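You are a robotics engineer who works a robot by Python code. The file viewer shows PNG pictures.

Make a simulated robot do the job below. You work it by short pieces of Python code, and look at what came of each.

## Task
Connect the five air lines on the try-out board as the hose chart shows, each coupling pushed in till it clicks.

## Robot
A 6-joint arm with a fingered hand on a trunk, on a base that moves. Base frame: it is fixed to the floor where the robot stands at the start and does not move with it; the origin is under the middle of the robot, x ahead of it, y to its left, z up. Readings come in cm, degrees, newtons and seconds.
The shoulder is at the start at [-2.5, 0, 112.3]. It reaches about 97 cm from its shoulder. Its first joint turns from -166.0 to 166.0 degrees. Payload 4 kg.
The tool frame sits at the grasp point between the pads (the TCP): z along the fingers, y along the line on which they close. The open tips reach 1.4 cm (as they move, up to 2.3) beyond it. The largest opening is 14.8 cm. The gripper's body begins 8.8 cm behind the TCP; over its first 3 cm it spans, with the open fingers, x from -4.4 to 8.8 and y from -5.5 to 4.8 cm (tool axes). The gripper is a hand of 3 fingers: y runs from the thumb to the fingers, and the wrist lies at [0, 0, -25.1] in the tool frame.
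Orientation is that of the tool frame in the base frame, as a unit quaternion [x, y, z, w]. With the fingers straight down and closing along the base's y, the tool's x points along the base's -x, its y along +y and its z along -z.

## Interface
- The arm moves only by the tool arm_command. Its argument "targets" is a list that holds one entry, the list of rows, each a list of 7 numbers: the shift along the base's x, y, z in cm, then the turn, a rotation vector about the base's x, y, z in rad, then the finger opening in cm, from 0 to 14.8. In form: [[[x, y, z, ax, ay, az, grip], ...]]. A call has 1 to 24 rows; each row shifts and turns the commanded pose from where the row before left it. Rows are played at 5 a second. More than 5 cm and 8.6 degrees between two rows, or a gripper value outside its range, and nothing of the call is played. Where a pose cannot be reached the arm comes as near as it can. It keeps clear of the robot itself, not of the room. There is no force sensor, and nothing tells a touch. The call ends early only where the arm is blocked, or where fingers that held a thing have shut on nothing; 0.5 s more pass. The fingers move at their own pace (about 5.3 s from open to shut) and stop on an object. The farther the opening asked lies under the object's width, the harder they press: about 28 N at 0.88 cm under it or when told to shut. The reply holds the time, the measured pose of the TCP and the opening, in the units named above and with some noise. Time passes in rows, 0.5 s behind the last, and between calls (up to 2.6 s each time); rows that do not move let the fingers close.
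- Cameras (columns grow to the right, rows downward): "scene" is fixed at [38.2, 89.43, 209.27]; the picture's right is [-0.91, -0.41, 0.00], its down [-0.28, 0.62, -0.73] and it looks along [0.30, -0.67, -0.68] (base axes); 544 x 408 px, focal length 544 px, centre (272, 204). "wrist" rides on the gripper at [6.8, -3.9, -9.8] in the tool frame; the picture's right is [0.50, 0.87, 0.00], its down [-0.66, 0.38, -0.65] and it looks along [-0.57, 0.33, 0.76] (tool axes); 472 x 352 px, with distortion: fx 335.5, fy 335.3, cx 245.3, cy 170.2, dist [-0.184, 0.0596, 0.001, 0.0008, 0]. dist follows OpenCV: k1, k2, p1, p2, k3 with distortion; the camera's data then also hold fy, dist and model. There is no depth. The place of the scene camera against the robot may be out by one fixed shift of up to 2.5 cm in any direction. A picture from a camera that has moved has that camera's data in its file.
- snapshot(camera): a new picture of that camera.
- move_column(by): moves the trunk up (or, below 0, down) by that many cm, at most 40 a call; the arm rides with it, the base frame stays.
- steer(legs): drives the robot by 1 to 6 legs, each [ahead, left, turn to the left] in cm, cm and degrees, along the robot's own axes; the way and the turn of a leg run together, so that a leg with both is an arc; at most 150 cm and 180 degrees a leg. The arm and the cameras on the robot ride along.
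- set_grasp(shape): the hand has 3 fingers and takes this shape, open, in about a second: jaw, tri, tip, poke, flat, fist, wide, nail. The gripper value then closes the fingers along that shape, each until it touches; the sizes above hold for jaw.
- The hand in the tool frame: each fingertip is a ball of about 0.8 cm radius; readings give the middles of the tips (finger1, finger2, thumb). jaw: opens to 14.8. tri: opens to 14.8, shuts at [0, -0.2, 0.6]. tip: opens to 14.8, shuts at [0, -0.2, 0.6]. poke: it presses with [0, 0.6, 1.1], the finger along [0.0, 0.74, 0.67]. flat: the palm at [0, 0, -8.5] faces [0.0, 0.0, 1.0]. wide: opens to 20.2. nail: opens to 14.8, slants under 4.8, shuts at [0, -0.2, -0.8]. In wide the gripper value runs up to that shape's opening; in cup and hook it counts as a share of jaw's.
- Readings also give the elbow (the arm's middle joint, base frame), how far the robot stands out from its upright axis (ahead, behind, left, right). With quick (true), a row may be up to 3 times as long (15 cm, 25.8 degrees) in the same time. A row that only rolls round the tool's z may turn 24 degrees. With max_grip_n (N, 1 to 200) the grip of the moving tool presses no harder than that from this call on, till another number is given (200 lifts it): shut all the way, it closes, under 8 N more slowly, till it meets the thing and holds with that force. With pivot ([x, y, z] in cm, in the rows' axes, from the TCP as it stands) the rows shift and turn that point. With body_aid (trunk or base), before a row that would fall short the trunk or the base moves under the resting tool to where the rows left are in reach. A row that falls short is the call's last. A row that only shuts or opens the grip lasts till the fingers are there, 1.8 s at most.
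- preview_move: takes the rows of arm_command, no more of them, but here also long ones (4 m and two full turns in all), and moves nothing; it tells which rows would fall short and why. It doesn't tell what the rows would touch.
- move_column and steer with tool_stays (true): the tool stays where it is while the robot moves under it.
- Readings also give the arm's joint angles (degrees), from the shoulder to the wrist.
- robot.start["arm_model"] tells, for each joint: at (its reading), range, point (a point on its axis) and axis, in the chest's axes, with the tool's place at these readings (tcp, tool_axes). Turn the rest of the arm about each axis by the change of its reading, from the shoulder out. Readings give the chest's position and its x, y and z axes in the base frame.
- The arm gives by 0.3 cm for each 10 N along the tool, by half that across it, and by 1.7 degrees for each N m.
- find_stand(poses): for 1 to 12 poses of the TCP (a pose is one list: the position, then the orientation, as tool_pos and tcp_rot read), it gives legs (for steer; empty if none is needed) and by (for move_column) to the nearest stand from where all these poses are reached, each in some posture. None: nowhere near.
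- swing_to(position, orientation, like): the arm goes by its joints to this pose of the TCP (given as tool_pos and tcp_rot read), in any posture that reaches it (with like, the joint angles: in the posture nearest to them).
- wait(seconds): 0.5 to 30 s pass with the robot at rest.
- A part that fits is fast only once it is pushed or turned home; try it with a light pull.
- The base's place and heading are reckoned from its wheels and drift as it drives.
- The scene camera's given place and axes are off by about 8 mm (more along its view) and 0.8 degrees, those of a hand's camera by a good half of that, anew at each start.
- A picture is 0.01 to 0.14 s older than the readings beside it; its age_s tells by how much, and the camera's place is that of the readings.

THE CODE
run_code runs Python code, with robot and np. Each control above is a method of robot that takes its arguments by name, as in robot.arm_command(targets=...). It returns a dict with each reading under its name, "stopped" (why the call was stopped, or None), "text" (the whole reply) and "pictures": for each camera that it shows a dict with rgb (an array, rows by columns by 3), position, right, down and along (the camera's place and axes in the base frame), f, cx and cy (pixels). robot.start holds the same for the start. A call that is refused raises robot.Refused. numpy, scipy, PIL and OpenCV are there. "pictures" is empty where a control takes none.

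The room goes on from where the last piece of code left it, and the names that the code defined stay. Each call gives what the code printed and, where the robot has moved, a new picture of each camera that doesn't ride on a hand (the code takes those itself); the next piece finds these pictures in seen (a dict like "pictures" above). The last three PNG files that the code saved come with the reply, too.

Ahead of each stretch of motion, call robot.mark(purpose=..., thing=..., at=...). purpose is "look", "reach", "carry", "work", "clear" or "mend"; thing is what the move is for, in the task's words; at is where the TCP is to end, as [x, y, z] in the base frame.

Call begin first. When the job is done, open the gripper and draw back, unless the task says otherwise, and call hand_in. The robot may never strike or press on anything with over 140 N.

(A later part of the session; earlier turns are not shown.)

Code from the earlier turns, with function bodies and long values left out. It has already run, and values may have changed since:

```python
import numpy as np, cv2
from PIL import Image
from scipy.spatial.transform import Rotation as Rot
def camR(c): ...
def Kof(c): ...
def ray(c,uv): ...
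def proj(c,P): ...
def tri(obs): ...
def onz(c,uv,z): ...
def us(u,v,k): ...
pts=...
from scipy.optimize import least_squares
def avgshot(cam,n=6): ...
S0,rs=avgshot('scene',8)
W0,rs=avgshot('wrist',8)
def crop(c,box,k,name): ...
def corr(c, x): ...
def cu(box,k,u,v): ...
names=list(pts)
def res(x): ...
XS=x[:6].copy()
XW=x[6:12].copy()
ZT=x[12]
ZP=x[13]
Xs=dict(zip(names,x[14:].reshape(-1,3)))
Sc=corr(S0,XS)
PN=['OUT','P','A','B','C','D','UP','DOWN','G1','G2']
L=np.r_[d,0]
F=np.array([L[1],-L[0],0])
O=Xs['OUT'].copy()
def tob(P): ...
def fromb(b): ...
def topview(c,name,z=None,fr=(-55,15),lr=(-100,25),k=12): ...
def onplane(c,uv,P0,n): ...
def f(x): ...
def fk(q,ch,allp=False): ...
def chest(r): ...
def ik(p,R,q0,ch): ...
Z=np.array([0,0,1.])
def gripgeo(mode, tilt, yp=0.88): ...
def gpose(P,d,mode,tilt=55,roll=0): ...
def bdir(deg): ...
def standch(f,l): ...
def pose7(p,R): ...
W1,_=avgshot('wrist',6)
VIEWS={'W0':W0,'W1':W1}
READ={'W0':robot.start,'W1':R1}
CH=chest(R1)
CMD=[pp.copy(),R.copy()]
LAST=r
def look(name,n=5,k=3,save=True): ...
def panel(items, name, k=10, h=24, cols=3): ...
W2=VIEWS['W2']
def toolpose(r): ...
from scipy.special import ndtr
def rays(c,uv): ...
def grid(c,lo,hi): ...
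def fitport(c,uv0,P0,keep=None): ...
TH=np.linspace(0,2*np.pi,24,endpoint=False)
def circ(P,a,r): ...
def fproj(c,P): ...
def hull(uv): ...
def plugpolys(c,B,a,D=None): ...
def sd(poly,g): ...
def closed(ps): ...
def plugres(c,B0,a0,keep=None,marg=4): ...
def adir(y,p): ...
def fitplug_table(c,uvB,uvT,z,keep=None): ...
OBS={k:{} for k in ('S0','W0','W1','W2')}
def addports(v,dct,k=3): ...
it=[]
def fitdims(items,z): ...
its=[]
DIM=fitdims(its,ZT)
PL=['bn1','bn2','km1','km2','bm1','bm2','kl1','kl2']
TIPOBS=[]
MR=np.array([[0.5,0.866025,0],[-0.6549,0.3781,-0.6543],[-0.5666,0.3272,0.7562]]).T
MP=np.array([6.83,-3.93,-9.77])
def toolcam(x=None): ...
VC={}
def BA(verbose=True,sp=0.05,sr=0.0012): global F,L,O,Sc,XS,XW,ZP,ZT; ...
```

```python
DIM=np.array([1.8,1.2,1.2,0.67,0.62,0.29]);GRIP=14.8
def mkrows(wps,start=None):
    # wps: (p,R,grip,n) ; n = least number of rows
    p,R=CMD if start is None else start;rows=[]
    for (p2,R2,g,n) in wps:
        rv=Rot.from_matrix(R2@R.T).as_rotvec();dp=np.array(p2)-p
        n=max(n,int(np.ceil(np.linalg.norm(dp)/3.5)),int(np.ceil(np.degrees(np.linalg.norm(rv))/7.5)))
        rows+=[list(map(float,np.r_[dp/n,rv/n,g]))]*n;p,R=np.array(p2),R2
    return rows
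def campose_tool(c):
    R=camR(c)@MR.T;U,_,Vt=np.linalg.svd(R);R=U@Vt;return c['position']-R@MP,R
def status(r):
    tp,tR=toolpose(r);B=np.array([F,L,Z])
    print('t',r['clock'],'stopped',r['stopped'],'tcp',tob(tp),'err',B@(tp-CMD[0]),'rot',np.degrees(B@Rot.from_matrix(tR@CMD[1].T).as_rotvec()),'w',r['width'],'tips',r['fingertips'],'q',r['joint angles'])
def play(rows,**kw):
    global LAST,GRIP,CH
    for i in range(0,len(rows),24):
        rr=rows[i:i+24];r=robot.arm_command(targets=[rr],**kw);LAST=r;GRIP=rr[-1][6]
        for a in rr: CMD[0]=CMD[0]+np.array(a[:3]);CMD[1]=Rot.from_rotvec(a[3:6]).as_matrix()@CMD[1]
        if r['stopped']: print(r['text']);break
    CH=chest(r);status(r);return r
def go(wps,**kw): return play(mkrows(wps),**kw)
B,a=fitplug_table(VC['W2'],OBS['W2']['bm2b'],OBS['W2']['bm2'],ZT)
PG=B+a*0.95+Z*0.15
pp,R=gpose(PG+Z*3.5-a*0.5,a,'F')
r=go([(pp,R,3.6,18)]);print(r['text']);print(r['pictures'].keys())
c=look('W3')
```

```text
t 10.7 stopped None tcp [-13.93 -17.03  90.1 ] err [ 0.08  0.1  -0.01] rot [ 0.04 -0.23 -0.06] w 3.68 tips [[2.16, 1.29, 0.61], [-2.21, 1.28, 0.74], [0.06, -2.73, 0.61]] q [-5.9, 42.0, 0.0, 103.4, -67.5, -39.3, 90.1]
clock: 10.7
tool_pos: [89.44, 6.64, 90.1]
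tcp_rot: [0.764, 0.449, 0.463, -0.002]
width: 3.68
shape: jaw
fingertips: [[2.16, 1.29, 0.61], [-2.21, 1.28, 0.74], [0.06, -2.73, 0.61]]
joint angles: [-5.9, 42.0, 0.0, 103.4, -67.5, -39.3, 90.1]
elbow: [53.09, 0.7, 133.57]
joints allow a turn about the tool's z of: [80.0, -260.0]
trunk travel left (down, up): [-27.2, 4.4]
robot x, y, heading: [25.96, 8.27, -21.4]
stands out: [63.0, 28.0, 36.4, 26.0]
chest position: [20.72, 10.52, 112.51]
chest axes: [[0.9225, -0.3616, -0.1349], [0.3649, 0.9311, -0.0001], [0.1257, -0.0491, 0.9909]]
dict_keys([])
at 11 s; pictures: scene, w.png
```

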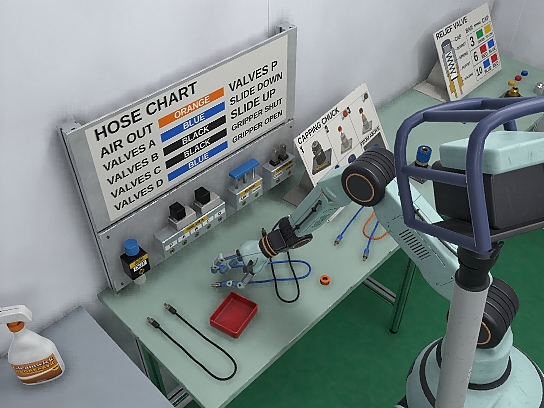

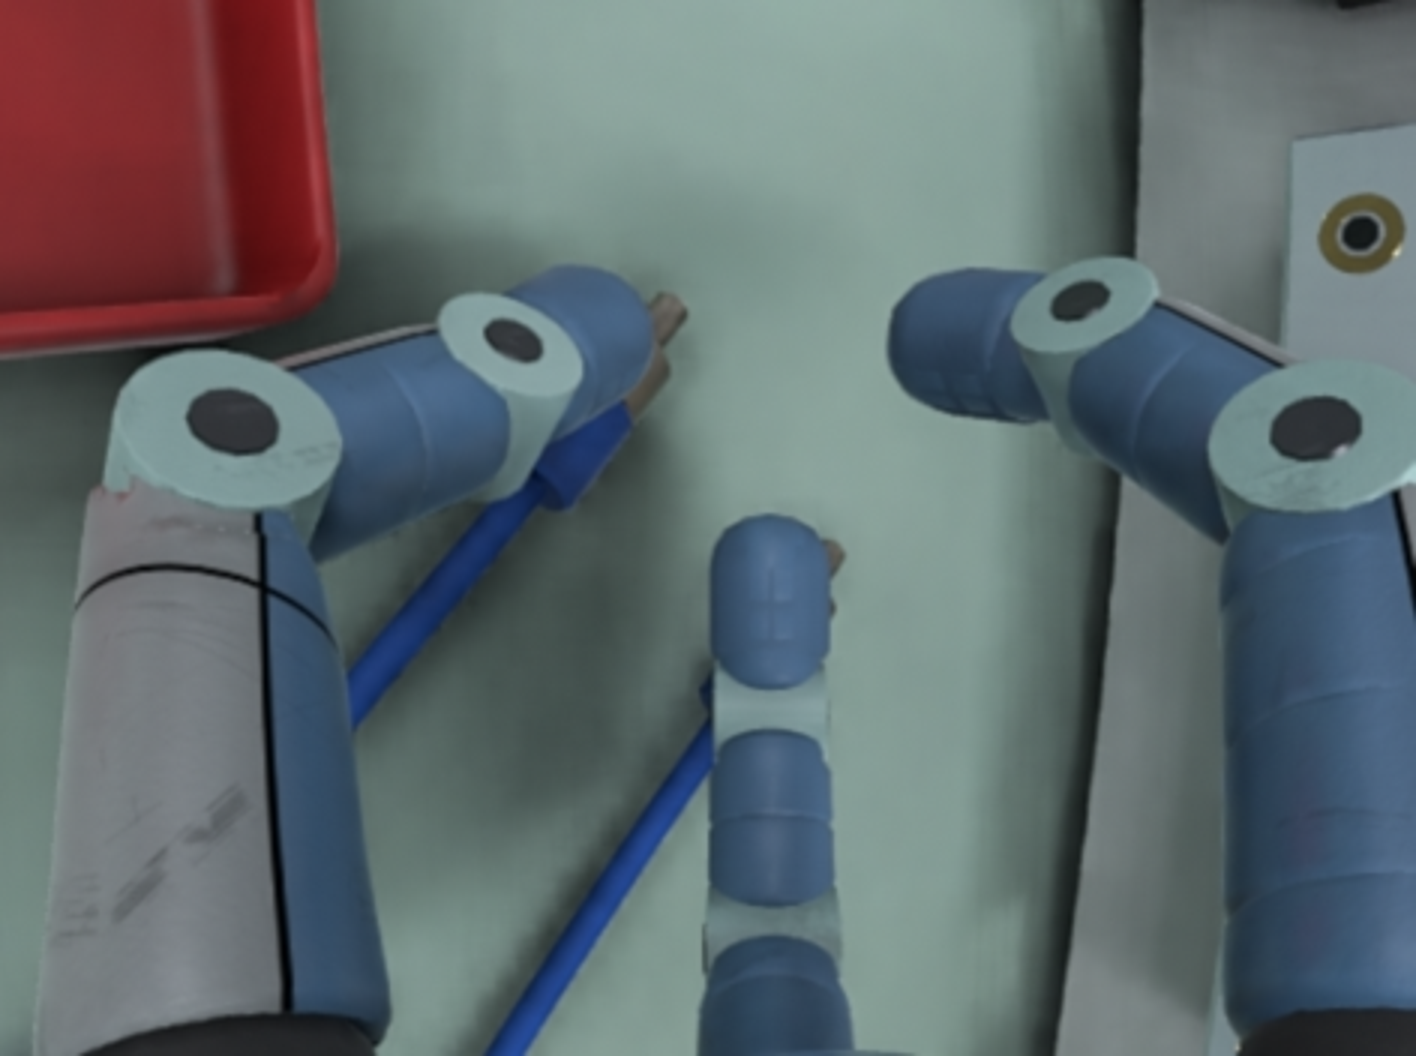

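```python
from scipy.ndimage import map_coordinates
def edgepts(c,ctr,angs,r0,r1):
    out=[];I=c['rgb'].astype(float);ch=I[...,2]-I[...,1]*0.5-I[...,0]*.5
    for t in np.radians(angs):
        rr=np.arange(r0,r1,0.1);u=ctr[0]+rr*np.cos(t);v=ctr[1]-rr*np.sin(t)
        pr=np.array([map_coordinates(I[...,k],[v,u],order=3) for k in range(3)]);g=np.linalg.norm(np.gradient(pr,axis=1),axis=0);i=g.argmax();out.append((u[i],v[i]))
    return np.array(out)
def fitball(c,ctr,angs,r0,r1):
    e=edgepts(c,ctr,angs,r0,r1);tc=toolcam();d=rays(tc,e);n=np.linalg.lstsq(d,np.ones(len(d)),rcond=None)[0];al=np.arccos(1/np.linalg.norm(n))
    return fproj(tc,tc['position']+n*10)[0],al,e
W3=VIEWS['W3'];tc=toolcam()
def tipsr(r): return np.array([[r*.866,r/2,.62],[-r*.866,r/2,.62],[0,-r,.62]])
it=[]
for c,r_,i,ctr,an,rr in [(W3,2.62,0,(965,342),range(100,250,8),(20,30)),(W3,2.62,1,(770,573),range(30,185,8),(15,24)),(W3,2.62,2,(578,338),list(range(25,120,8))+[-20,-10,0,10],(21,29)),(W1,8.2,1,(762,787),range(10,170,10),(12,19)),(W1,8.2,2,(155,150),range(-20,120,10),(22,31))]:
    uv,al,e=fitball(c,us(*ctr,3),an,*rr);T=tipsr(r_)[i];print(uv,fproj(tc,T)[0],'radius',np.sin(al)*np.linalg.norm(T-tc['position']))
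    n=T-tc['position'];it.append((c,uv,[e,closed([fproj(tc,circ(T,n/np.linalg.norm(n),0.8))])[0]]))
panel(it,'a.png',k=6,h=36)
for uv in [(513,340),(233,421)]: print(onplane(tc,us(*uv,3),np.array([0.85,0,0]),np.array([1.,0,0])))
for uv in [(113,173),(68,410)]: print(onplane(tc,us(*uv,3),np.array([0.85,0,0]),np.array([1.,0,0])))
crop(seen['scene'],(190,200,330,340),7,'b.png')
```

```text
[318.47 113.52] [316.4  115.89] radius 0.8617520931259596
[256.67 191.49] [253.51 192.38] radius 0.9245560187357477
[192.49 113.52] [192.96 115.99] radius 0.9369708078173588
[253.09 261.69] [252.21 263.63] radius 0.9128822287094903
[52.02 48.71] [46.37 49.94] radius 0.879493213109674
[ 0.85 -3.52 -1.12]
[ 0.85 -5.41 -3.81]
[ 0.85 -7.67 -1.3 ]
[ 0.85 -6.47 -4.37]
at 11 s; pictures: a.png, b.png
```

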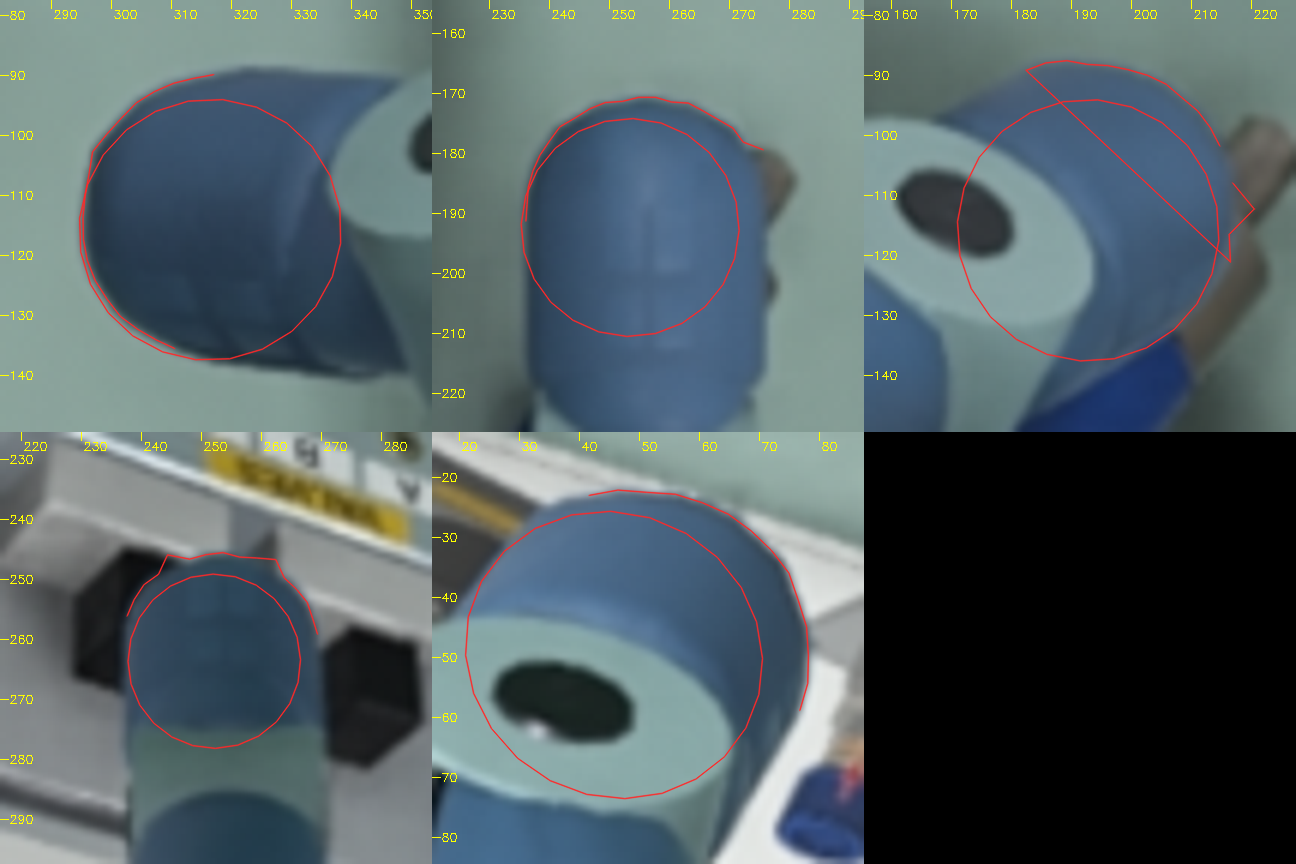

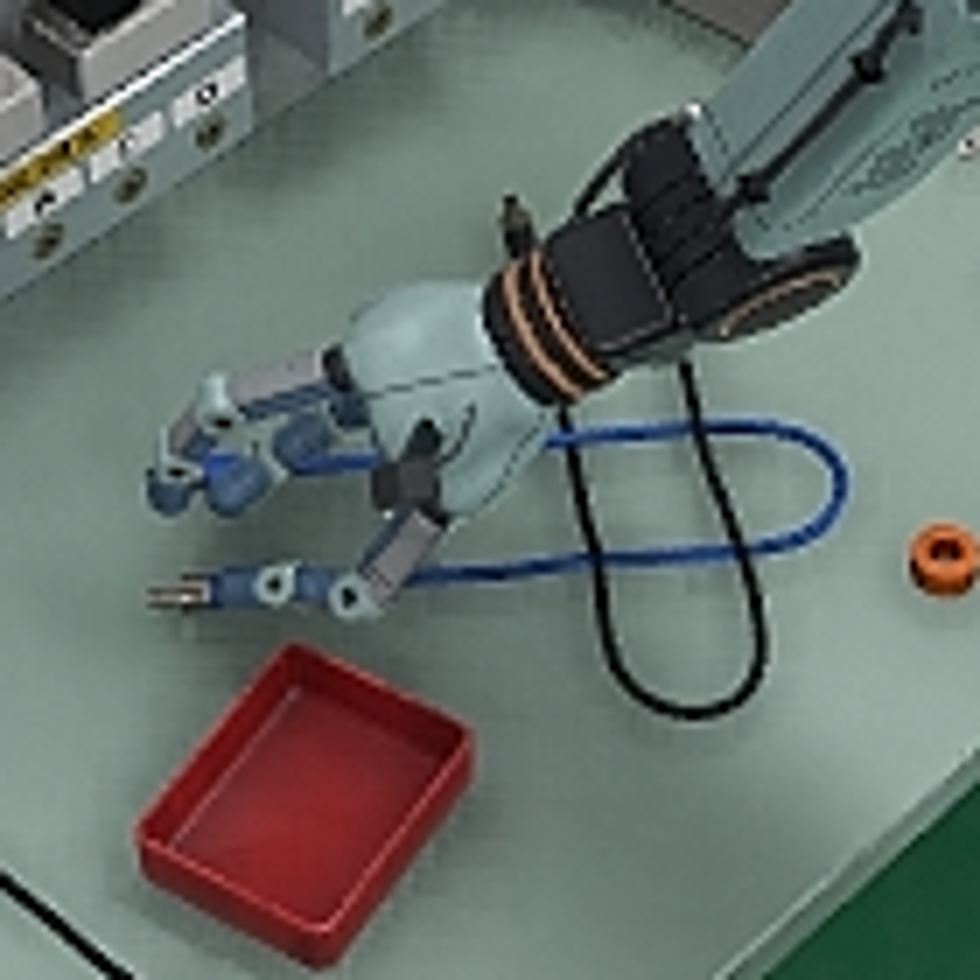

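```python
TIPOBS=[(tipsr(2.62)[0],(318.5,113.5)),(tipsr(2.62)[1],(256.0,191.0)),(tipsr(2.62)[2],(192.5,112.5)),(tipsr(8.2)[1],(253.6,261.7)),(tipsr(8.2)[2],(52,48.7))]
addports('W3',{'P':(1360,233)})
BA()
tc=toolcam();print(fproj(tc,[t[0] for t in TIPOBS])-np.array([t[1] for t in TIPOBS]))
X,e=tri([(VC['W2'],us(284,241,3)),(VC['W3'],us(324,303,3)),(VC['W1'],us(986,445,3))]);print('tray corner',tob(X),e)
B,a=fitplug_table(VC['W2'],OBS['W2']['bm2b'],OBS['W2']['bm2'],ZT);lf=np.cross(Z,a)
print('tray rel',(X-B-a*.95)@a,(X-B)@lf,X[2]-ZT)
for uv in [(150,340),(0,350),(335,240),(318,20)]:
    Y=onz(VC['W3'],us(*uv,3),X[2]);print((Y-B-a*.95)@a,(Y-B)@lf)
c=VC['W3'];panel([(c,proj(c,B+2*a)[0],closed(plugpolys(c,B,a)))],'a.png',k=8,h=45)
```

```text
W3 P [453.15  77.38] [0.15 0.05]
cost 8.7 n 95 XW [-0.41  0.29 -0.15] [0.06 0.05 0.1 ] [ 0.13 -0.14  0.05] [0.09 0.11 0.19] ZT,ZP [85.54 93.97] [0.17 0.11] yaw -21.56 O [108.47  17.32   0.  ] odo [-0.13 -0.27] -0.05
{'OUT': [0.01, 0.0, 93.97], 'P': [-0.01, -10.51, 93.97], 'A': [-0.0, -15.01, 93.97], 'B': [-0.0, -19.51, 93.97], 'C': [0.0, -24.01, 93.97], 'D': [0.0, -28.51, 93.97], 'UP': [0.0, -38.31, 93.97], 'DOWN': [-0.0, -43.68, 93.97], 'G1': [0.0, -53.37, 93.97], 'G2': [-0.8, -57.55, 94.73]}
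W1 [ 0.   -0.    0.01] [ 0.02  0.   -0.02] maxres 0.33
W2 [ 0.01 -0.01 -0.01] [0.02 0.01 0.02] maxres 0.17
W3 [-0.01  0.01  0.01] [-0.01 -0.01  0.  ] maxres 0.02
[[-0.74  0.41]
 [-0.93 -0.87]
 [ 3.06  1.33]
 [-0.31 -0.11]
 [-1.48 -0.78]]
tray corner [-18.23 -15.29  85.71] [0.12427728674979449, 0.24193032849519588, 0.36346572703384294]
tray rel -1.6166923966064735 4.472490864709921 0.16964704534147756
-3.498623225273277 5.445773531738372
-4.77651323296678 6.524654371136313
-0.801397810337397 4.727508757817075
1.0903399809484118 7.017423423036744
at 11 s; pictures: a.png
```

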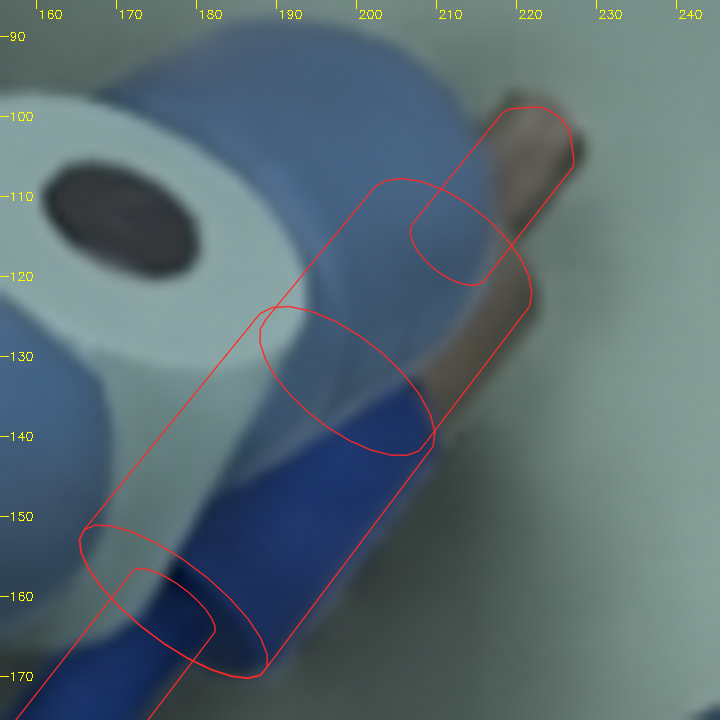

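```python
PG=B+a*0.95+Z*0.17
pp,R=gpose(PG,a,'F')
r=go([(pp+Z*1.2,R,2.6,3),(pp+Z*0.1,R,2.6,3),(pp,R,1.9,2),(pp,R,0.7,1)])
c=look('W4');c=corr(c,XW)
panel([(c,proj(c,B+2*a)[0],closed(plugpolys(c,B,a)))],'a.png',k=8,h=55)
```

```text
t 13.6 stopped None tcp [-13.69 -16.67  87.03] err [0.   0.05 0.25] rot [ 0.04 -0.23 -0.15] w 1.62 tips [[0.78, 0.55, 0.31], [-0.7, 0.86, 0.22], [0.01, -1.18, 0.39]] q [-6.1, 46.2, 0.0, 101.7, -64.3, -40.3, 86.2]
at 14 s; pictures: scene, w.png, a.png
```

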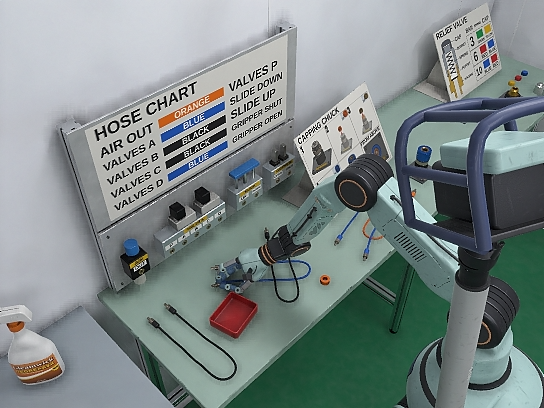

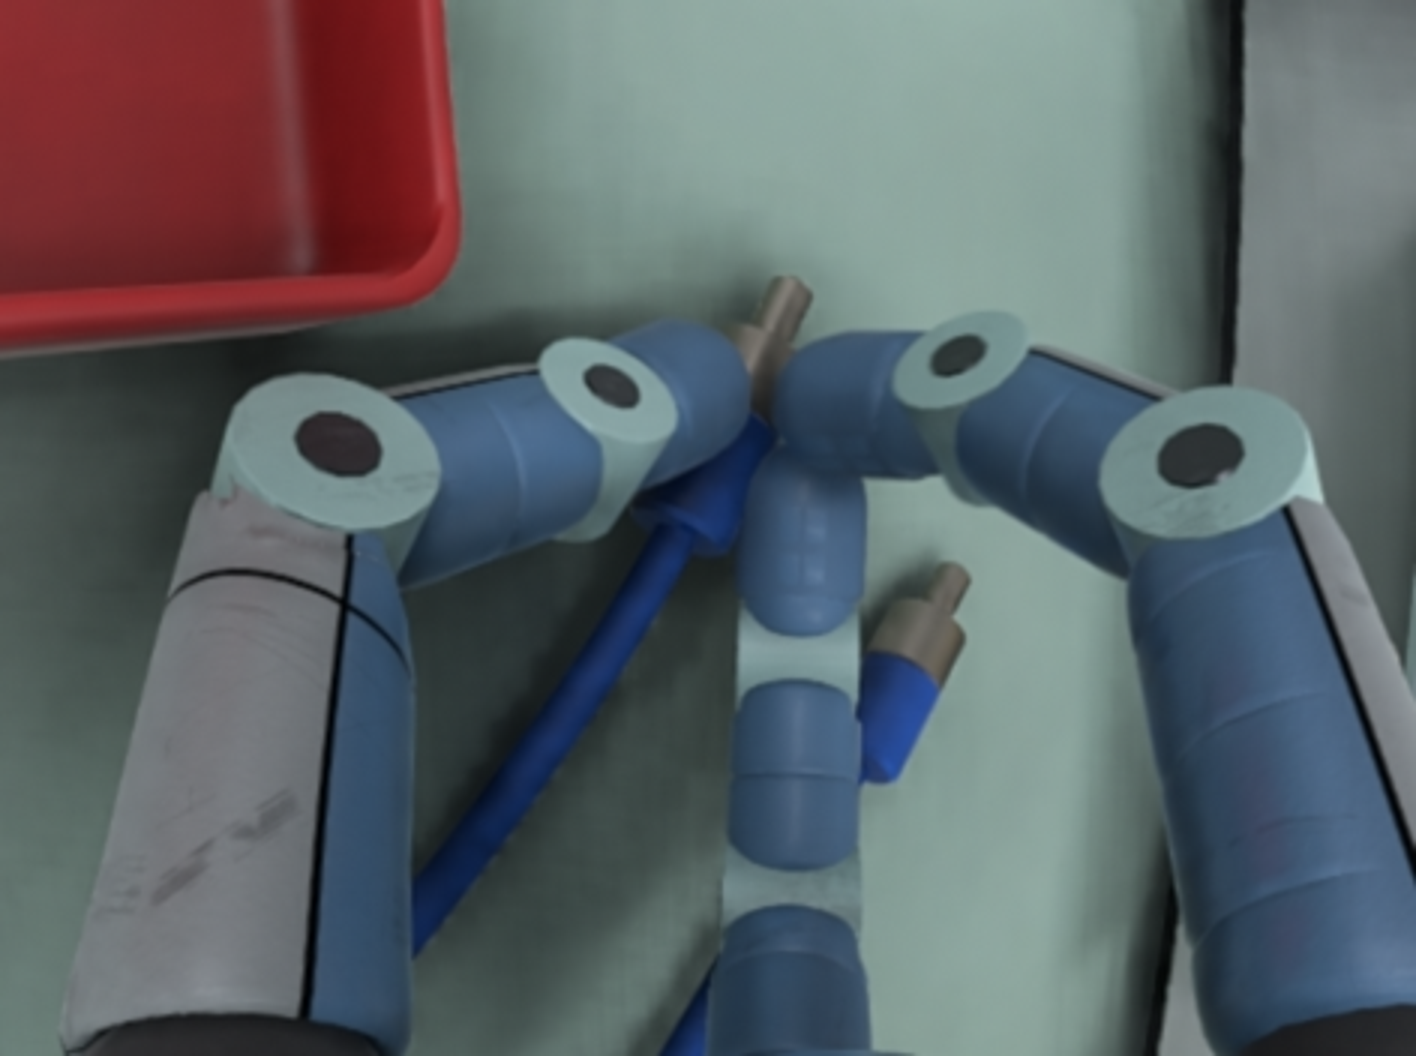

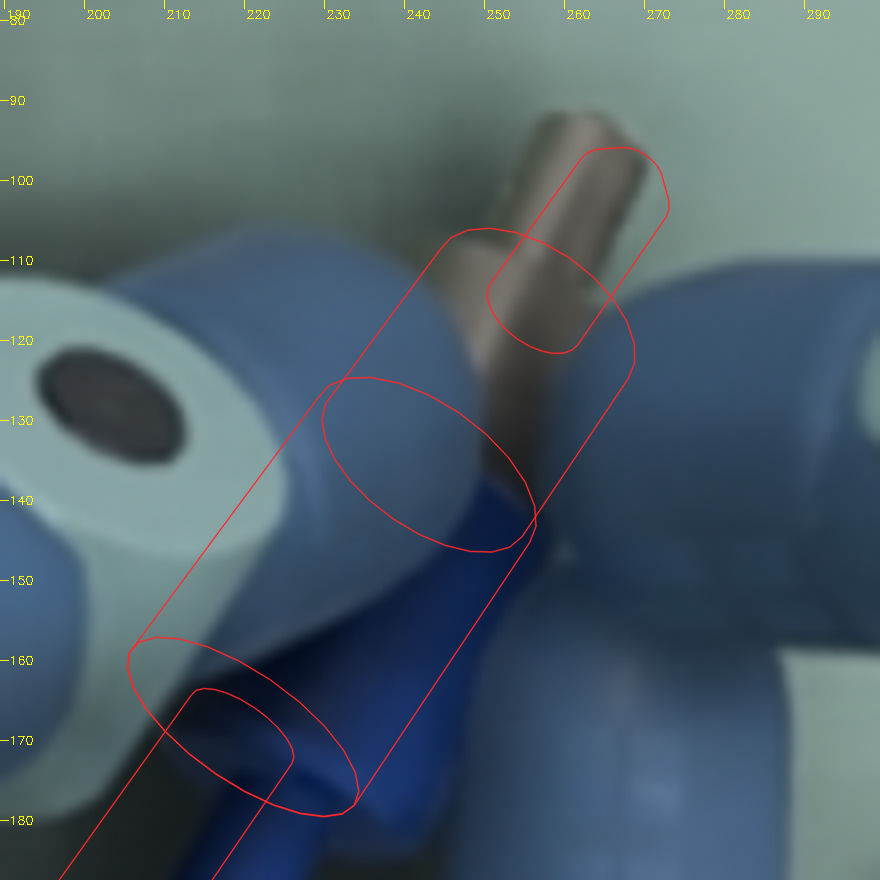

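```python
c=corr(VIEWS['W4'],XW);tp,tR=campose_tool(VIEWS['W4']);print(tp-CMD[0]);print(LAST['text'])
ft=np.array(LAST['fingertips']);tc=toolcam()
def balls(c,P,r=0.85): return [closed([fproj(c,circ(T,(T-c['position'])/np.linalg.norm(T-c['position']),r))])[0] for T in P]
Wt=tp+ft@tR.T
B2,a2=onz(c,(225,172),ZT),None;T2=onz(c,(263,96),ZT);print('len',np.linalg.norm(T2-B2));a2=(T2-B2)/np.linalg.norm(T2-B2)
print('yaw change',np.degrees(np.cross(a,a2)[2]))
for w in Wt: print((w-B2)@a2,(w-B2)@np.cross(Z,a2),w[2]-ZT)
B1,a1=fitplug_table(VC['W2'],OBS['W2']['bm1b'],OBS['W2']['bm1'],ZT)
panel([(c,(260,165),closed(plugpolys(c,B2,a2))+balls(c,Wt)+closed(plugpolys(c,B1,a1)))],'a.png',k=6,h=90)
crop(seen['scene'],(200,235,290,325),10,'b.png')
```

```text
[ 0.01 -0.01  0.11]
clock: 13.6
tool_pos: [89.61, 6.85, 87.03]
tcp_rot: [0.764, 0.449, 0.463, -0.002]
width: 1.62
shape: jaw
fingertips: [[0.78, 0.55, 0.31], [-0.7, 0.86, 0.22], [0.01, -1.18, 0.39]]
joint angles: [-6.1, 46.2, 0.0, 101.7, -64.3, -40.3, 86.2]
elbow: [54.77, 0.69, 131.29]
joints allow a turn about the tool's z of: [80.0, -260.0]
trunk travel left (down, up): [-27.2, 4.4]
robot x, y, heading: [25.96, 8.27, -21.4]
stands out: [62.7, 28.0, 36.4, 26.0]
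chest position: [20.66, 10.51, 112.51]
chest axes: [[0.9226, -0.3615, -0.1345], [0.3649, 0.9311, 0.0002], [0.1251, -0.0493, 0.9909]]
len 3.9515137057920797
yaw change 9.54037213642926
1.685402585540774 -0.07346738279596343 1.9445170199622055
0.8079471010184479 -0.9493854361729706 1.0742070542316355
1.073669465598266 1.156373253985083 0.6385788138868094
at 14 s; pictures: a.png, b.png
```

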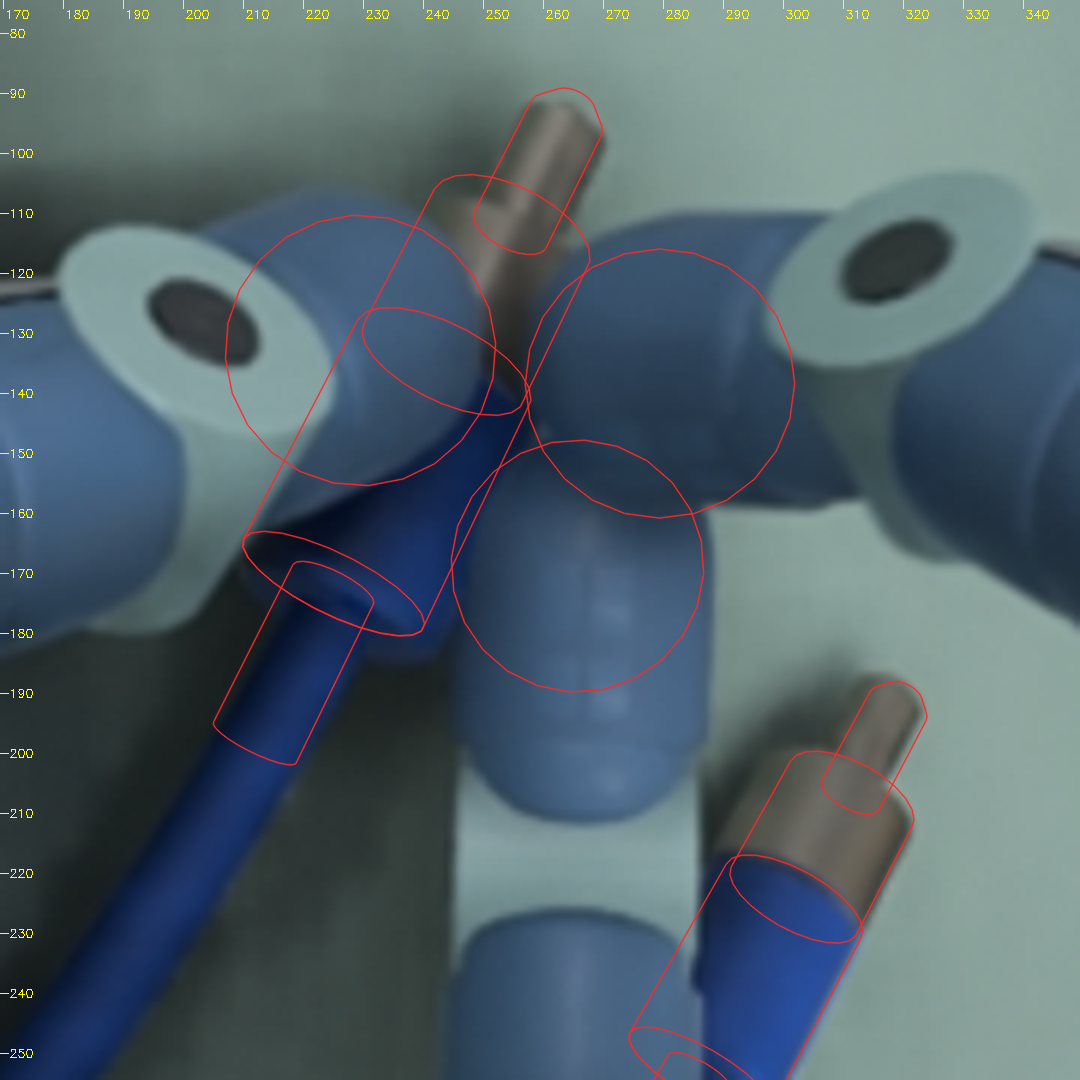

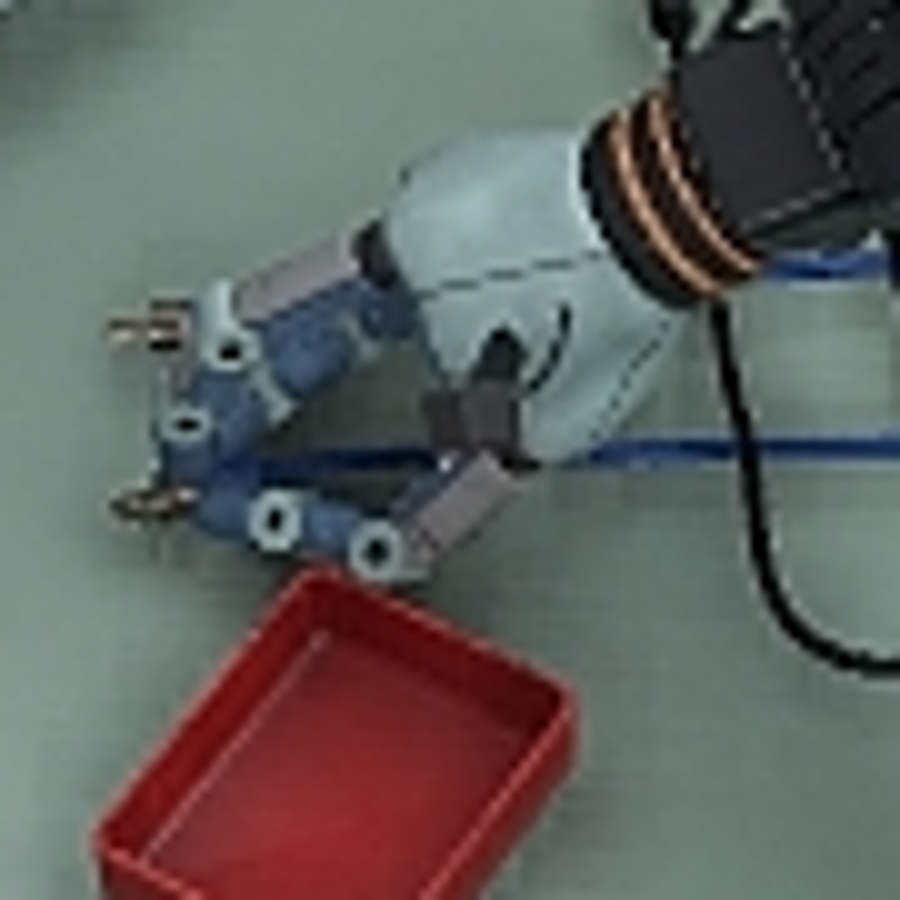

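```python
def fingerkeep(ft,marg=1.5):
    tc=toolcam();polys=[]
    for T,an in zip(np.array(ft),np.radians([30,150,-90])):
        K=T+np.array([np.cos(an),np.sin(an),0])*1.1-Z*1.55;M=T+np.array([np.cos(an),np.sin(an),0])*3.4-Z*4.2
        polys.append(hull(np.vstack(balls(tc,[T+Z*.05,K,M],0.9))))
    return (lambda g: np.min([sd(polys[i],g) for i in (0,2)],0)>marg),polys
keep,fp=fingerkeep(LAST['fingertips'])
for dz in (0,0.3,0.6,0.9,1.2):
  for dzt in (-0.2,0.3):
    Bq=onz(c,(225,174),ZT+dz);Tq=onz(c,(263,96),ZT+dzt);aq=(Tq-Bq)/np.linalg.norm(Tq-Bq)
    f=plugres(c,B2,a2,keep)
    o=least_squares(lambda x:f(np.r_[x[:2],Bq[2]],adir(x[2],x[3])),np.r_[Bq[:2],np.arctan2(aq[1],aq[0]),np.arcsin(aq[2])],loss='soft_l1',f_scale=8,diff_step=1e-5)
    Bq=np.r_[o.x[:2],Bq[2]];aq=adir(*o.x[2:]);print(dz,round(o.cost),np.degrees(o.x[2]-np.arctan2(a[1],a[0])).round(1),np.degrees(o.x[3]).round(1),[np.linalg.norm(np.cross(w-Bq,aq)).round(2) for w in Wt])
    if dz==0.6: keepq=(Bq,aq)
cc=dict(c);cc['rgb']=(255*(c['rgb']/255.)**0.55).astype('u1')
panel([(cc,(243,140),closed(plugpolys(c,*keepq))),(cc,(243,140))],'a.png',k=6,h=58)
```

```text
0 144056 10.2 -1.6 [np.float64(2.0), np.float64(1.34), np.float64(1.5)]
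0 144055 10.2 -1.6 [np.float64(2.0), np.float64(1.34), np.float64(1.5)]
0.3 148028 8.7 -3.4 [np.float64(1.76), np.float64(1.3), np.float64(1.18)]
0.3 148028 8.7 -3.4 [np.float64(1.76), np.float64(1.3), np.float64(1.18)]
0.6 150942 6.5 -5.9 [np.float64(1.58), np.float64(1.35), np.float64(0.92)]
0.6 150146 7.8 -5.4 [np.float64(1.55), np.float64(1.31), np.float64(0.95)]
0.9 150728 5.2 -8.7 [np.float64(1.43), np.float64(1.4), np.float64(0.77)]
0.9 151630 6.2 -6.7 [np.float64(1.39), np.float64(1.46), np.float64(0.7)]
1.2 148580 -6.7 -20.1 [np.float64(1.55), np.float64(1.65), np.float64(0.51)]
1.2 148731 3.0 -11.3 [np.float64(1.32), np.float64(1.53), np.float64(0.65)]
at 14 s; pictures: a.png
```

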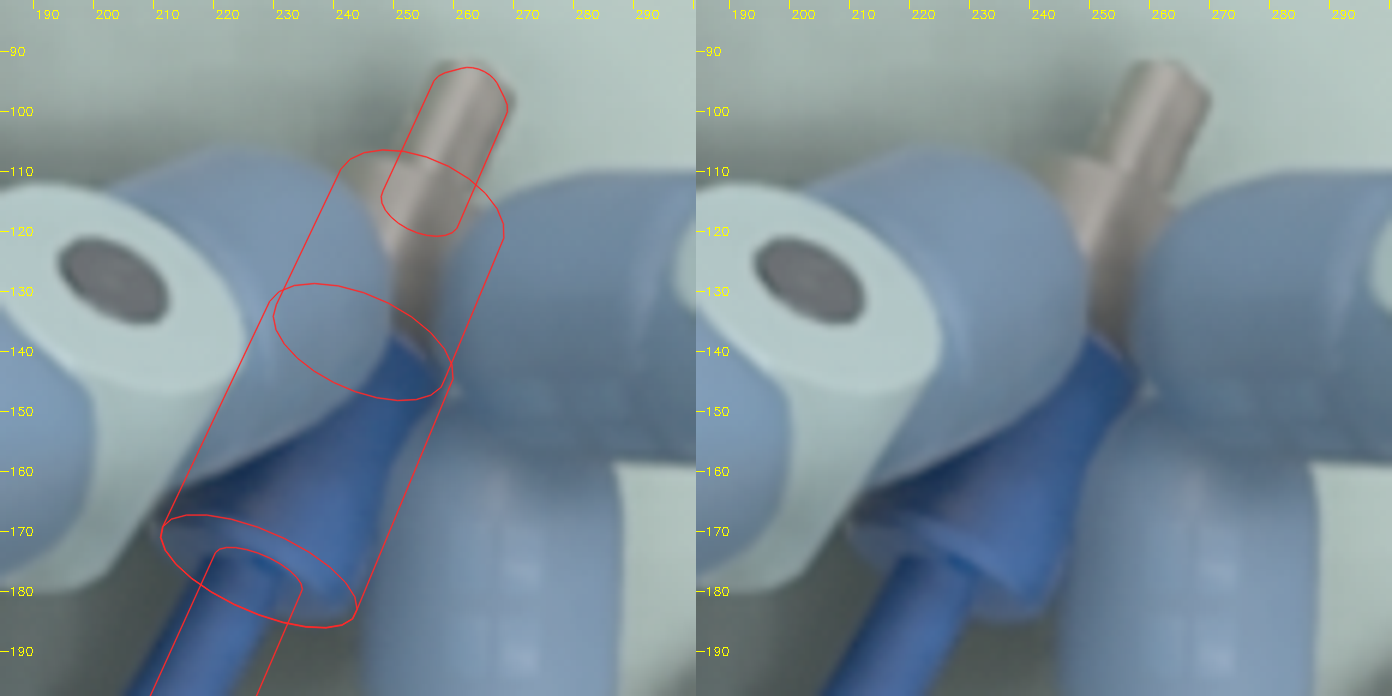

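```python
robot.mark(purpose='mend',thing='blue air line coupling',at=list(map(float,CMD[0])))
r=go([(CMD[0]+Z*0.15,CMD[1],2.8,2)])
c=look('W5');c=corr(c,XW)
keep,fp=fingerkeep(tipsr(2.2))
B,a=fitplug_table(c,(225,174),(263,96),ZT,keep);print(tob(B),np.degrees(np.arctan2(a@L,a@F)))
def gam(c,g=0.6): cc=dict(c);cc['rgb']=(255*(c['rgb']/255.)**g).astype('u1');return cc
def tiprel(v,B,a):
    tp,tR=campose_tool(VIEWS[v]);print('camerr',np.array([F,L,Z])@(tp-CMD[0]))
    for w in tp+np.array(READ[v]['fingertips'])@tR.T: print(np.array([(w-B)@a,(w-B)@np.cross(Z,a),w[2]-B[2]]))
tiprel('W5',B,a)
panel([(gam(c),(260,165),closed(plugpolys(c,B,a))+closed(plugpolys(c,B1,a1)))],'w.png',k=5,h=90)
```

```text
t 15.5 stopped None tcp [-13.66 -16.61  87.  ] err [0.04 0.1  0.07] rot [ 0.04 -0.23 -0.15] w 2.7 tips [[1.73, 1.05, 0.51], [-1.71, 1.04, 0.52], [0.02, -1.95, 0.45]] q [-6.1, 46.2, 0.0, 101.7, -64.4, -40.2, 86.4]
[-13.98 -17.47  85.54] 55.579561232839424
camerr [0.04 0.13 0.06]
[2.49 0.1  2.82]
[ 0.7  -1.52  0.36]
[0.83 1.93 0.4 ]
at 16 s; pictures: scene, w.png
```

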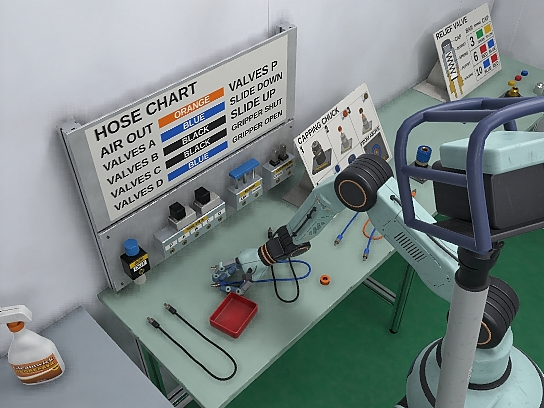

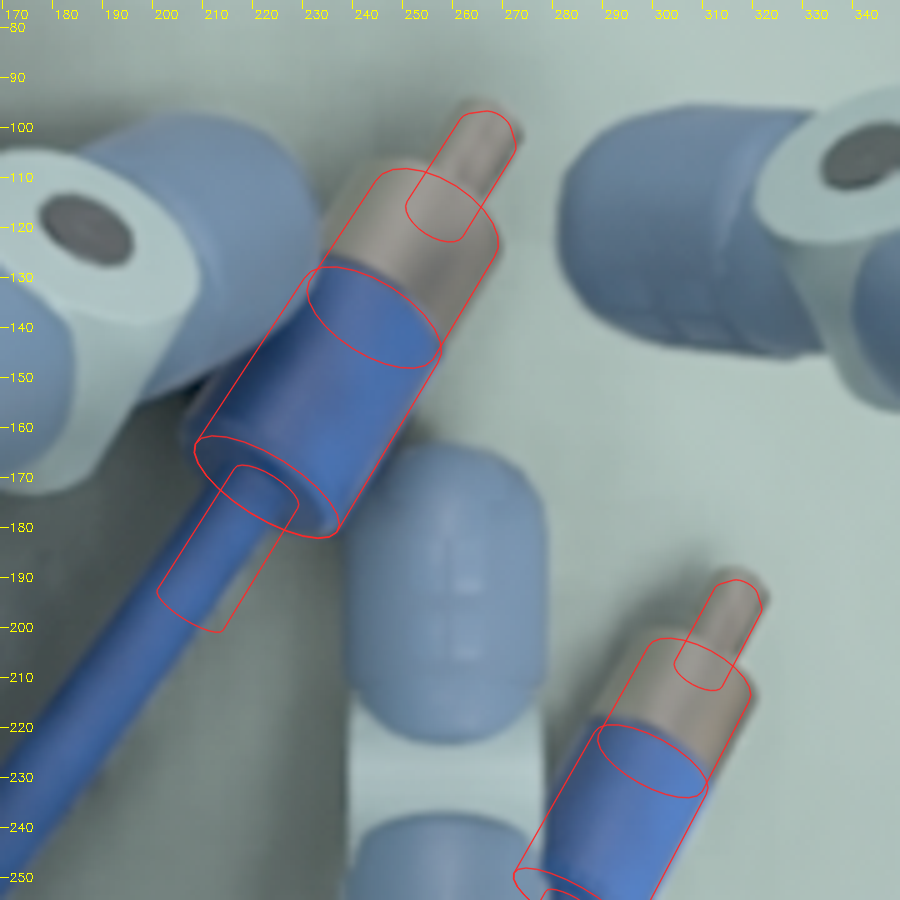

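```python
def fitplug_table(c,uvB,uvT,z,keep=None):
    B=onz(c,uvB,z);T=onz(c,uvT,z);a=(T-B)/np.linalg.norm(T-B);B=(B+T)/2-a*DIM[:3].sum()/2;y=np.arctan2(a[1],a[0])
    for it in range(4):
        f=plugres(c,B,adir(y,0),keep)
        x=least_squares(lambda x:f(B+[x[0]-1,x[1]-1,0],adir(y+(x[2]-1)/3,0)),np.ones(3),loss='soft_l1',f_scale=8,diff_step=3e-3,x_scale=0.05).x-1
        B=B+[x[0],x[1],0];y+=x[2]/3
        if np.abs(x).max()<0.01: break
    return B,adir(y,0)
def allkeep(ft): 
    _,ps=fingerkeep(ft);return lambda g: np.min([sd(p,g) for p in ps],0)>1.5
ft5=np.array([[1.8,1.04,.5],[-1.8,1.04,.5],[0,-2.08,.5]]);keep=allkeep(ft5)
B,a=fitplug_table(c,(220,169),(268,99),ZT,keep);Bb,ab=fitplug_table(c,(284,259),(318,192),ZT,keep)
print(tob(B),np.degrees(np.arctan2(a@L,a@F)),Bb-B1)
def fitdims(items):
    fs=[plugres(c,B,a,k) for c,B,a,k in items]
    def f(x):
        x=x-1;return np.concatenate([g(it[1]+[x[6+3*i],x[7+3*i],0],adir(np.arctan2(it[2][1],it[2][0])+x[8+3*i]/3,0),DIM+x[:6]) for i,(g,it) in enumerate(zip(fs,items))])
    return DIM+least_squares(f,np.ones(6+3*len(items)),loss='soft_l1',f_scale=8,diff_step=3e-3,x_scale=0.05).x[:6]-1
print(fitdims([(c,B,a,keep),(c,Bb,ab,keep)])*10)
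panel([(gam(c),(265,170),closed(plugpolys(c,B,a))+closed(plugpolys(c,Bb,ab)))],'w.png',k=6,h=85)
```

```text
[-14.   -17.41  85.54] 55.00352091816674 [0.09 0.03 0.  ]
[18.54 11.36 12.81  6.92  7.22  3.51]
at 16 s; pictures: w.png
```

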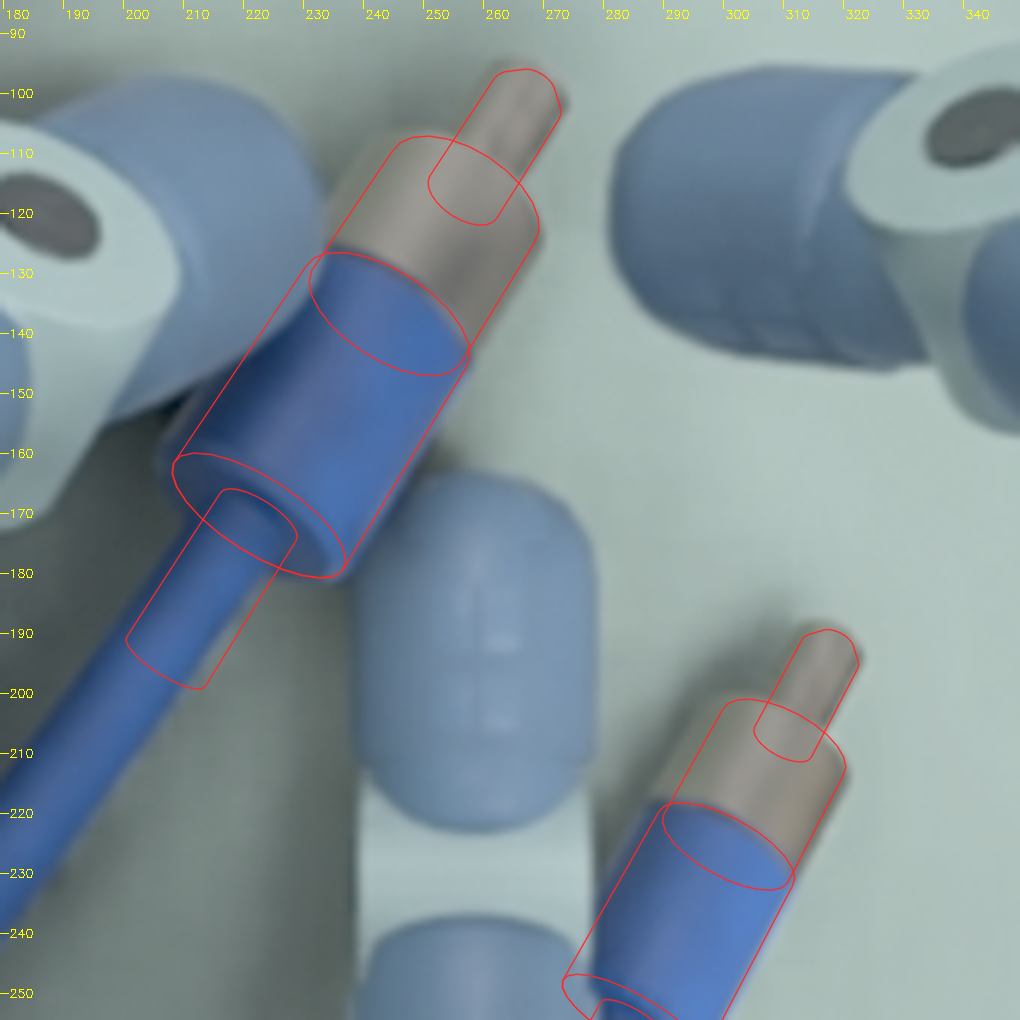

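```python
DIM=np.array([1.8,1.2,1.25,0.7,0.7,0.35])
def plugpolys(c,B,a,D=None):
    Ls,Lc,Ln,Rs,Rc,Rn=DIM if D is None else D;T=Ls+Lc+Ln;e=.06
    parts=[[(-1.2,.29),(0,.29)],[(0,Rs-e)],[(0,Rs-e),(e,Rs),(Ls,Rs)],[(Ls,Rc),(Ls+Lc-e,Rc),(Ls+Lc,Rc-e)],[(Ls+Lc,Rn),(T-.1,Rn),(T,Rn-.1)]]
    if (B-c['position'])@a<0: parts=parts[::-1]
    return [hull(fproj(c,np.vstack([circ(B+a*s,a,r) for s,r in p]))) for p in parts]
def addplug(v,n,uvB,uvT,keep=None):
    c=VC[v] if v in VC else corr(VIEWS[v],XW);B,a=fitplug_table(c,uvB,uvT,ZT,keep)
    OBS.setdefault(v,{})[n]=proj(c,B+a*DIM[:3].sum())[0];OBS[v][n+'b']=proj(c,B)[0];return B,a
for v in('W1','W2'):
    for n in PL:
        if n+'b' in OBS[v]: addplug(v,n,OBS[v][n+'b'],OBS[v][n])
addplug('W5','bm1',(284,259),(318,192),keep)
addplug('W4','bm1',(286,257),(320,191),allkeep(READ['W4']['fingertips']))
addplug('W3','bm2',(178,160),(224,101),allkeep(tipsr(2.62)))
BA()
c=VC['W5'];B,a=fitplug_table(c,(220,169),(268,99),ZT,keep);Bb,ab=fitplug_table(c,(284,259),(318,192),ZT,keep)
print(tob(B),np.degrees(np.arctan2(a@L,a@F)));print(fitdims([(c,B,a,keep),(c,Bb,ab,keep)])*10);tiprel('W5',B,a)
panel([(gam(c),(265,170),closed(plugpolys(c,B,a))+closed(plugpolys(c,Bb,ab)))],'w.png',k=6,h=85)
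```

```text
cost 11.1 n 107 XW [-0.41  0.29 -0.15] [0.05 0.05 0.1 ] [ 0.13 -0.15  0.07] [0.08 0.11 0.17] ZT,ZP [85.51 93.95] [0.13 0.1 ] yaw -21.59 O [108.51  17.33   0.  ] odo [-0.14 -0.23] -0.07
{'OUT': [0.01, 0.0, 93.95], 'P': [-0.01, -10.51, 93.95], 'A': [-0.0, -15.02, 93.95], 'B': [-0.0, -19.52, 93.95], 'C': [0.0, -24.02, 93.95], 'D': [0.0, -28.53, 93.95], 'UP': [0.0, -38.33, 93.95], 'DOWN': [-0.0, -43.71, 93.95], 'G1': [0.0, -53.4, 93.95], 'G2': [-0.82, -57.57, 94.73]}
W1 [ 0.   -0.    0.01] [ 0.01  0.   -0.02] maxres 0.24
W2 [ 0.02 -0.02 -0.01] [0.03 0.01 0.02] maxres 0.25
W3 [-0.02  0.01  0.01] [-0.01 -0.02 -0.  ] maxres 0.08
W5 [-0.03  0.03 -0.01] [-0.02 -0.02  0.  ] maxres 0.33
W4 [ 0.03 -0.01  0.01] [0.01 0.02 0.  ] maxres 0.47
[-14.09 -17.5   85.51] 55.57930955949499
[18.43 11.93 11.91  6.93  7.21  3.54]
camerr [0.04 0.13 0.06]
[2.53 0.05 2.85]
[ 0.75 -1.58  0.4 ]
[0.88 1.88 0.43]
at 16 s; pictures: w.png
```

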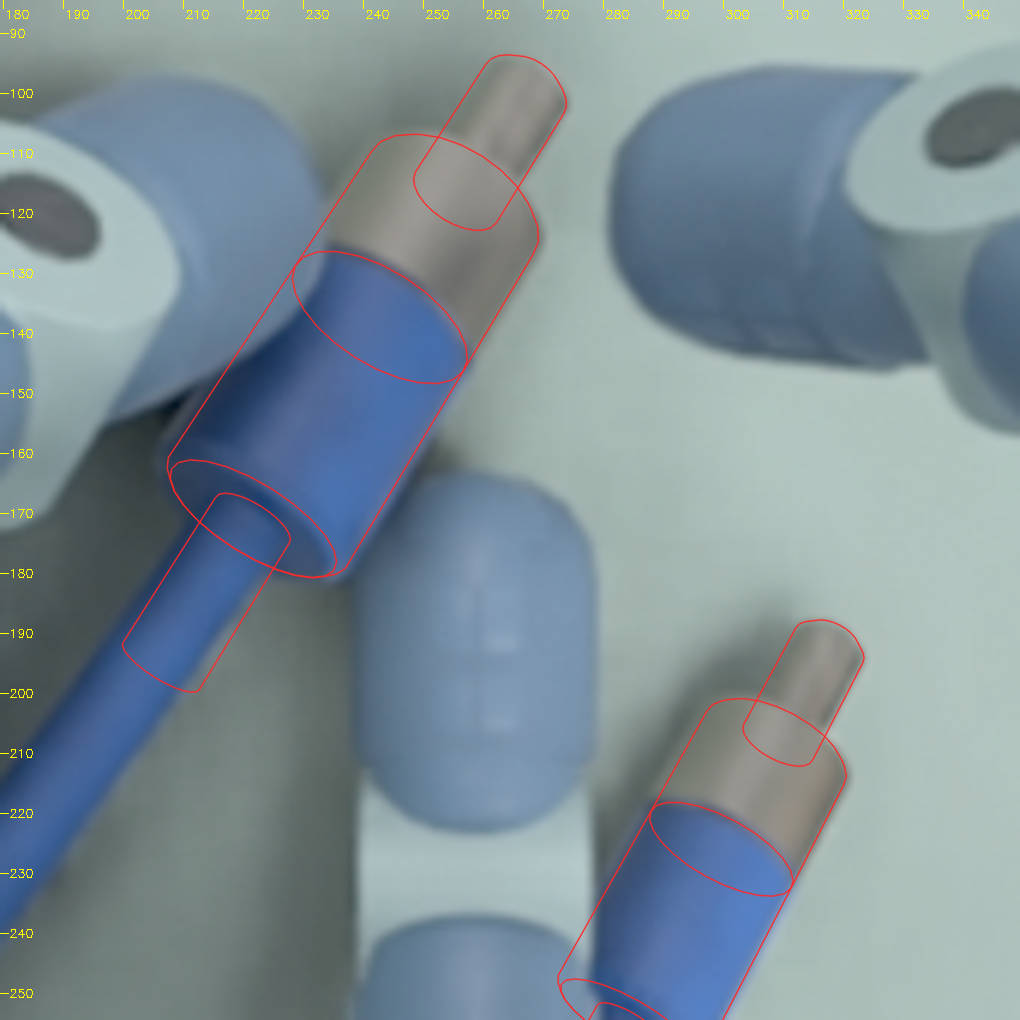

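```python
DIM=np.array([1.8,1.2,1.2,0.74,0.7,0.35])
lf=np.cross(Z,a)
R=Rot.from_euler('z',2,degrees=True).as_matrix()@CMD[1];pp=CMD[0]-Z*0.55-lf*0.12+a*0.1
r=go([(pp,R,2.4,3)],max_grip_n=10)
look('W6',save=False);tiprel('W6',B,a)
r=go([(pp,R,0.9,1)])
c=look('W7',save=False);tiprel('W7',B,a)
panel([(gam(corr(VIEWS[v],XW)),(250,150),closed(plugpolys(corr(VIEWS[v],XW),B,a))) for v in('W6','W7')],'w.png',k=5,h=70)
```

```text
t 18.1 stopped None tcp [-13.59 -16.63  86.58] err [-0.02  0.1   0.2 ] rot [ 0.27 -0.14 -0.07] w 2.33 tips [[1.05, 0.6, 0.27], [-1.24, 0.95, 0.42], [-0.01, -1.52, 0.33]] q [-5.6, 47.2, 0.0, 100.1, -68.0, -41.3, 88.2]
camerr [-0.27  0.12  0.2 ]
[1.79 0.29 1.91]
[ 0.85 -1.14  0.34]
[0.74 1.62 0.26]
t 18.9 stopped None tcp [-13.56 -16.64  86.54] err [0.01 0.09 0.16] rot [ 0.46 -0.1  -0.1 ] w 2.28 tips [[0.7, 0.3, 0.02], [-0.98, 0.87, 0.27], [0.03, -1.55, 0.26]] q [-5.6, 47.3, 0.0, 100.1, -67.9, -41.3, 88.1]
camerr [-0.24  0.12  0.17]
[1.34 0.35 1.65]
[ 0.86 -0.97  0.54]
[0.71 1.64 0.28]
at 19 s; pictures: scene, w.png
```

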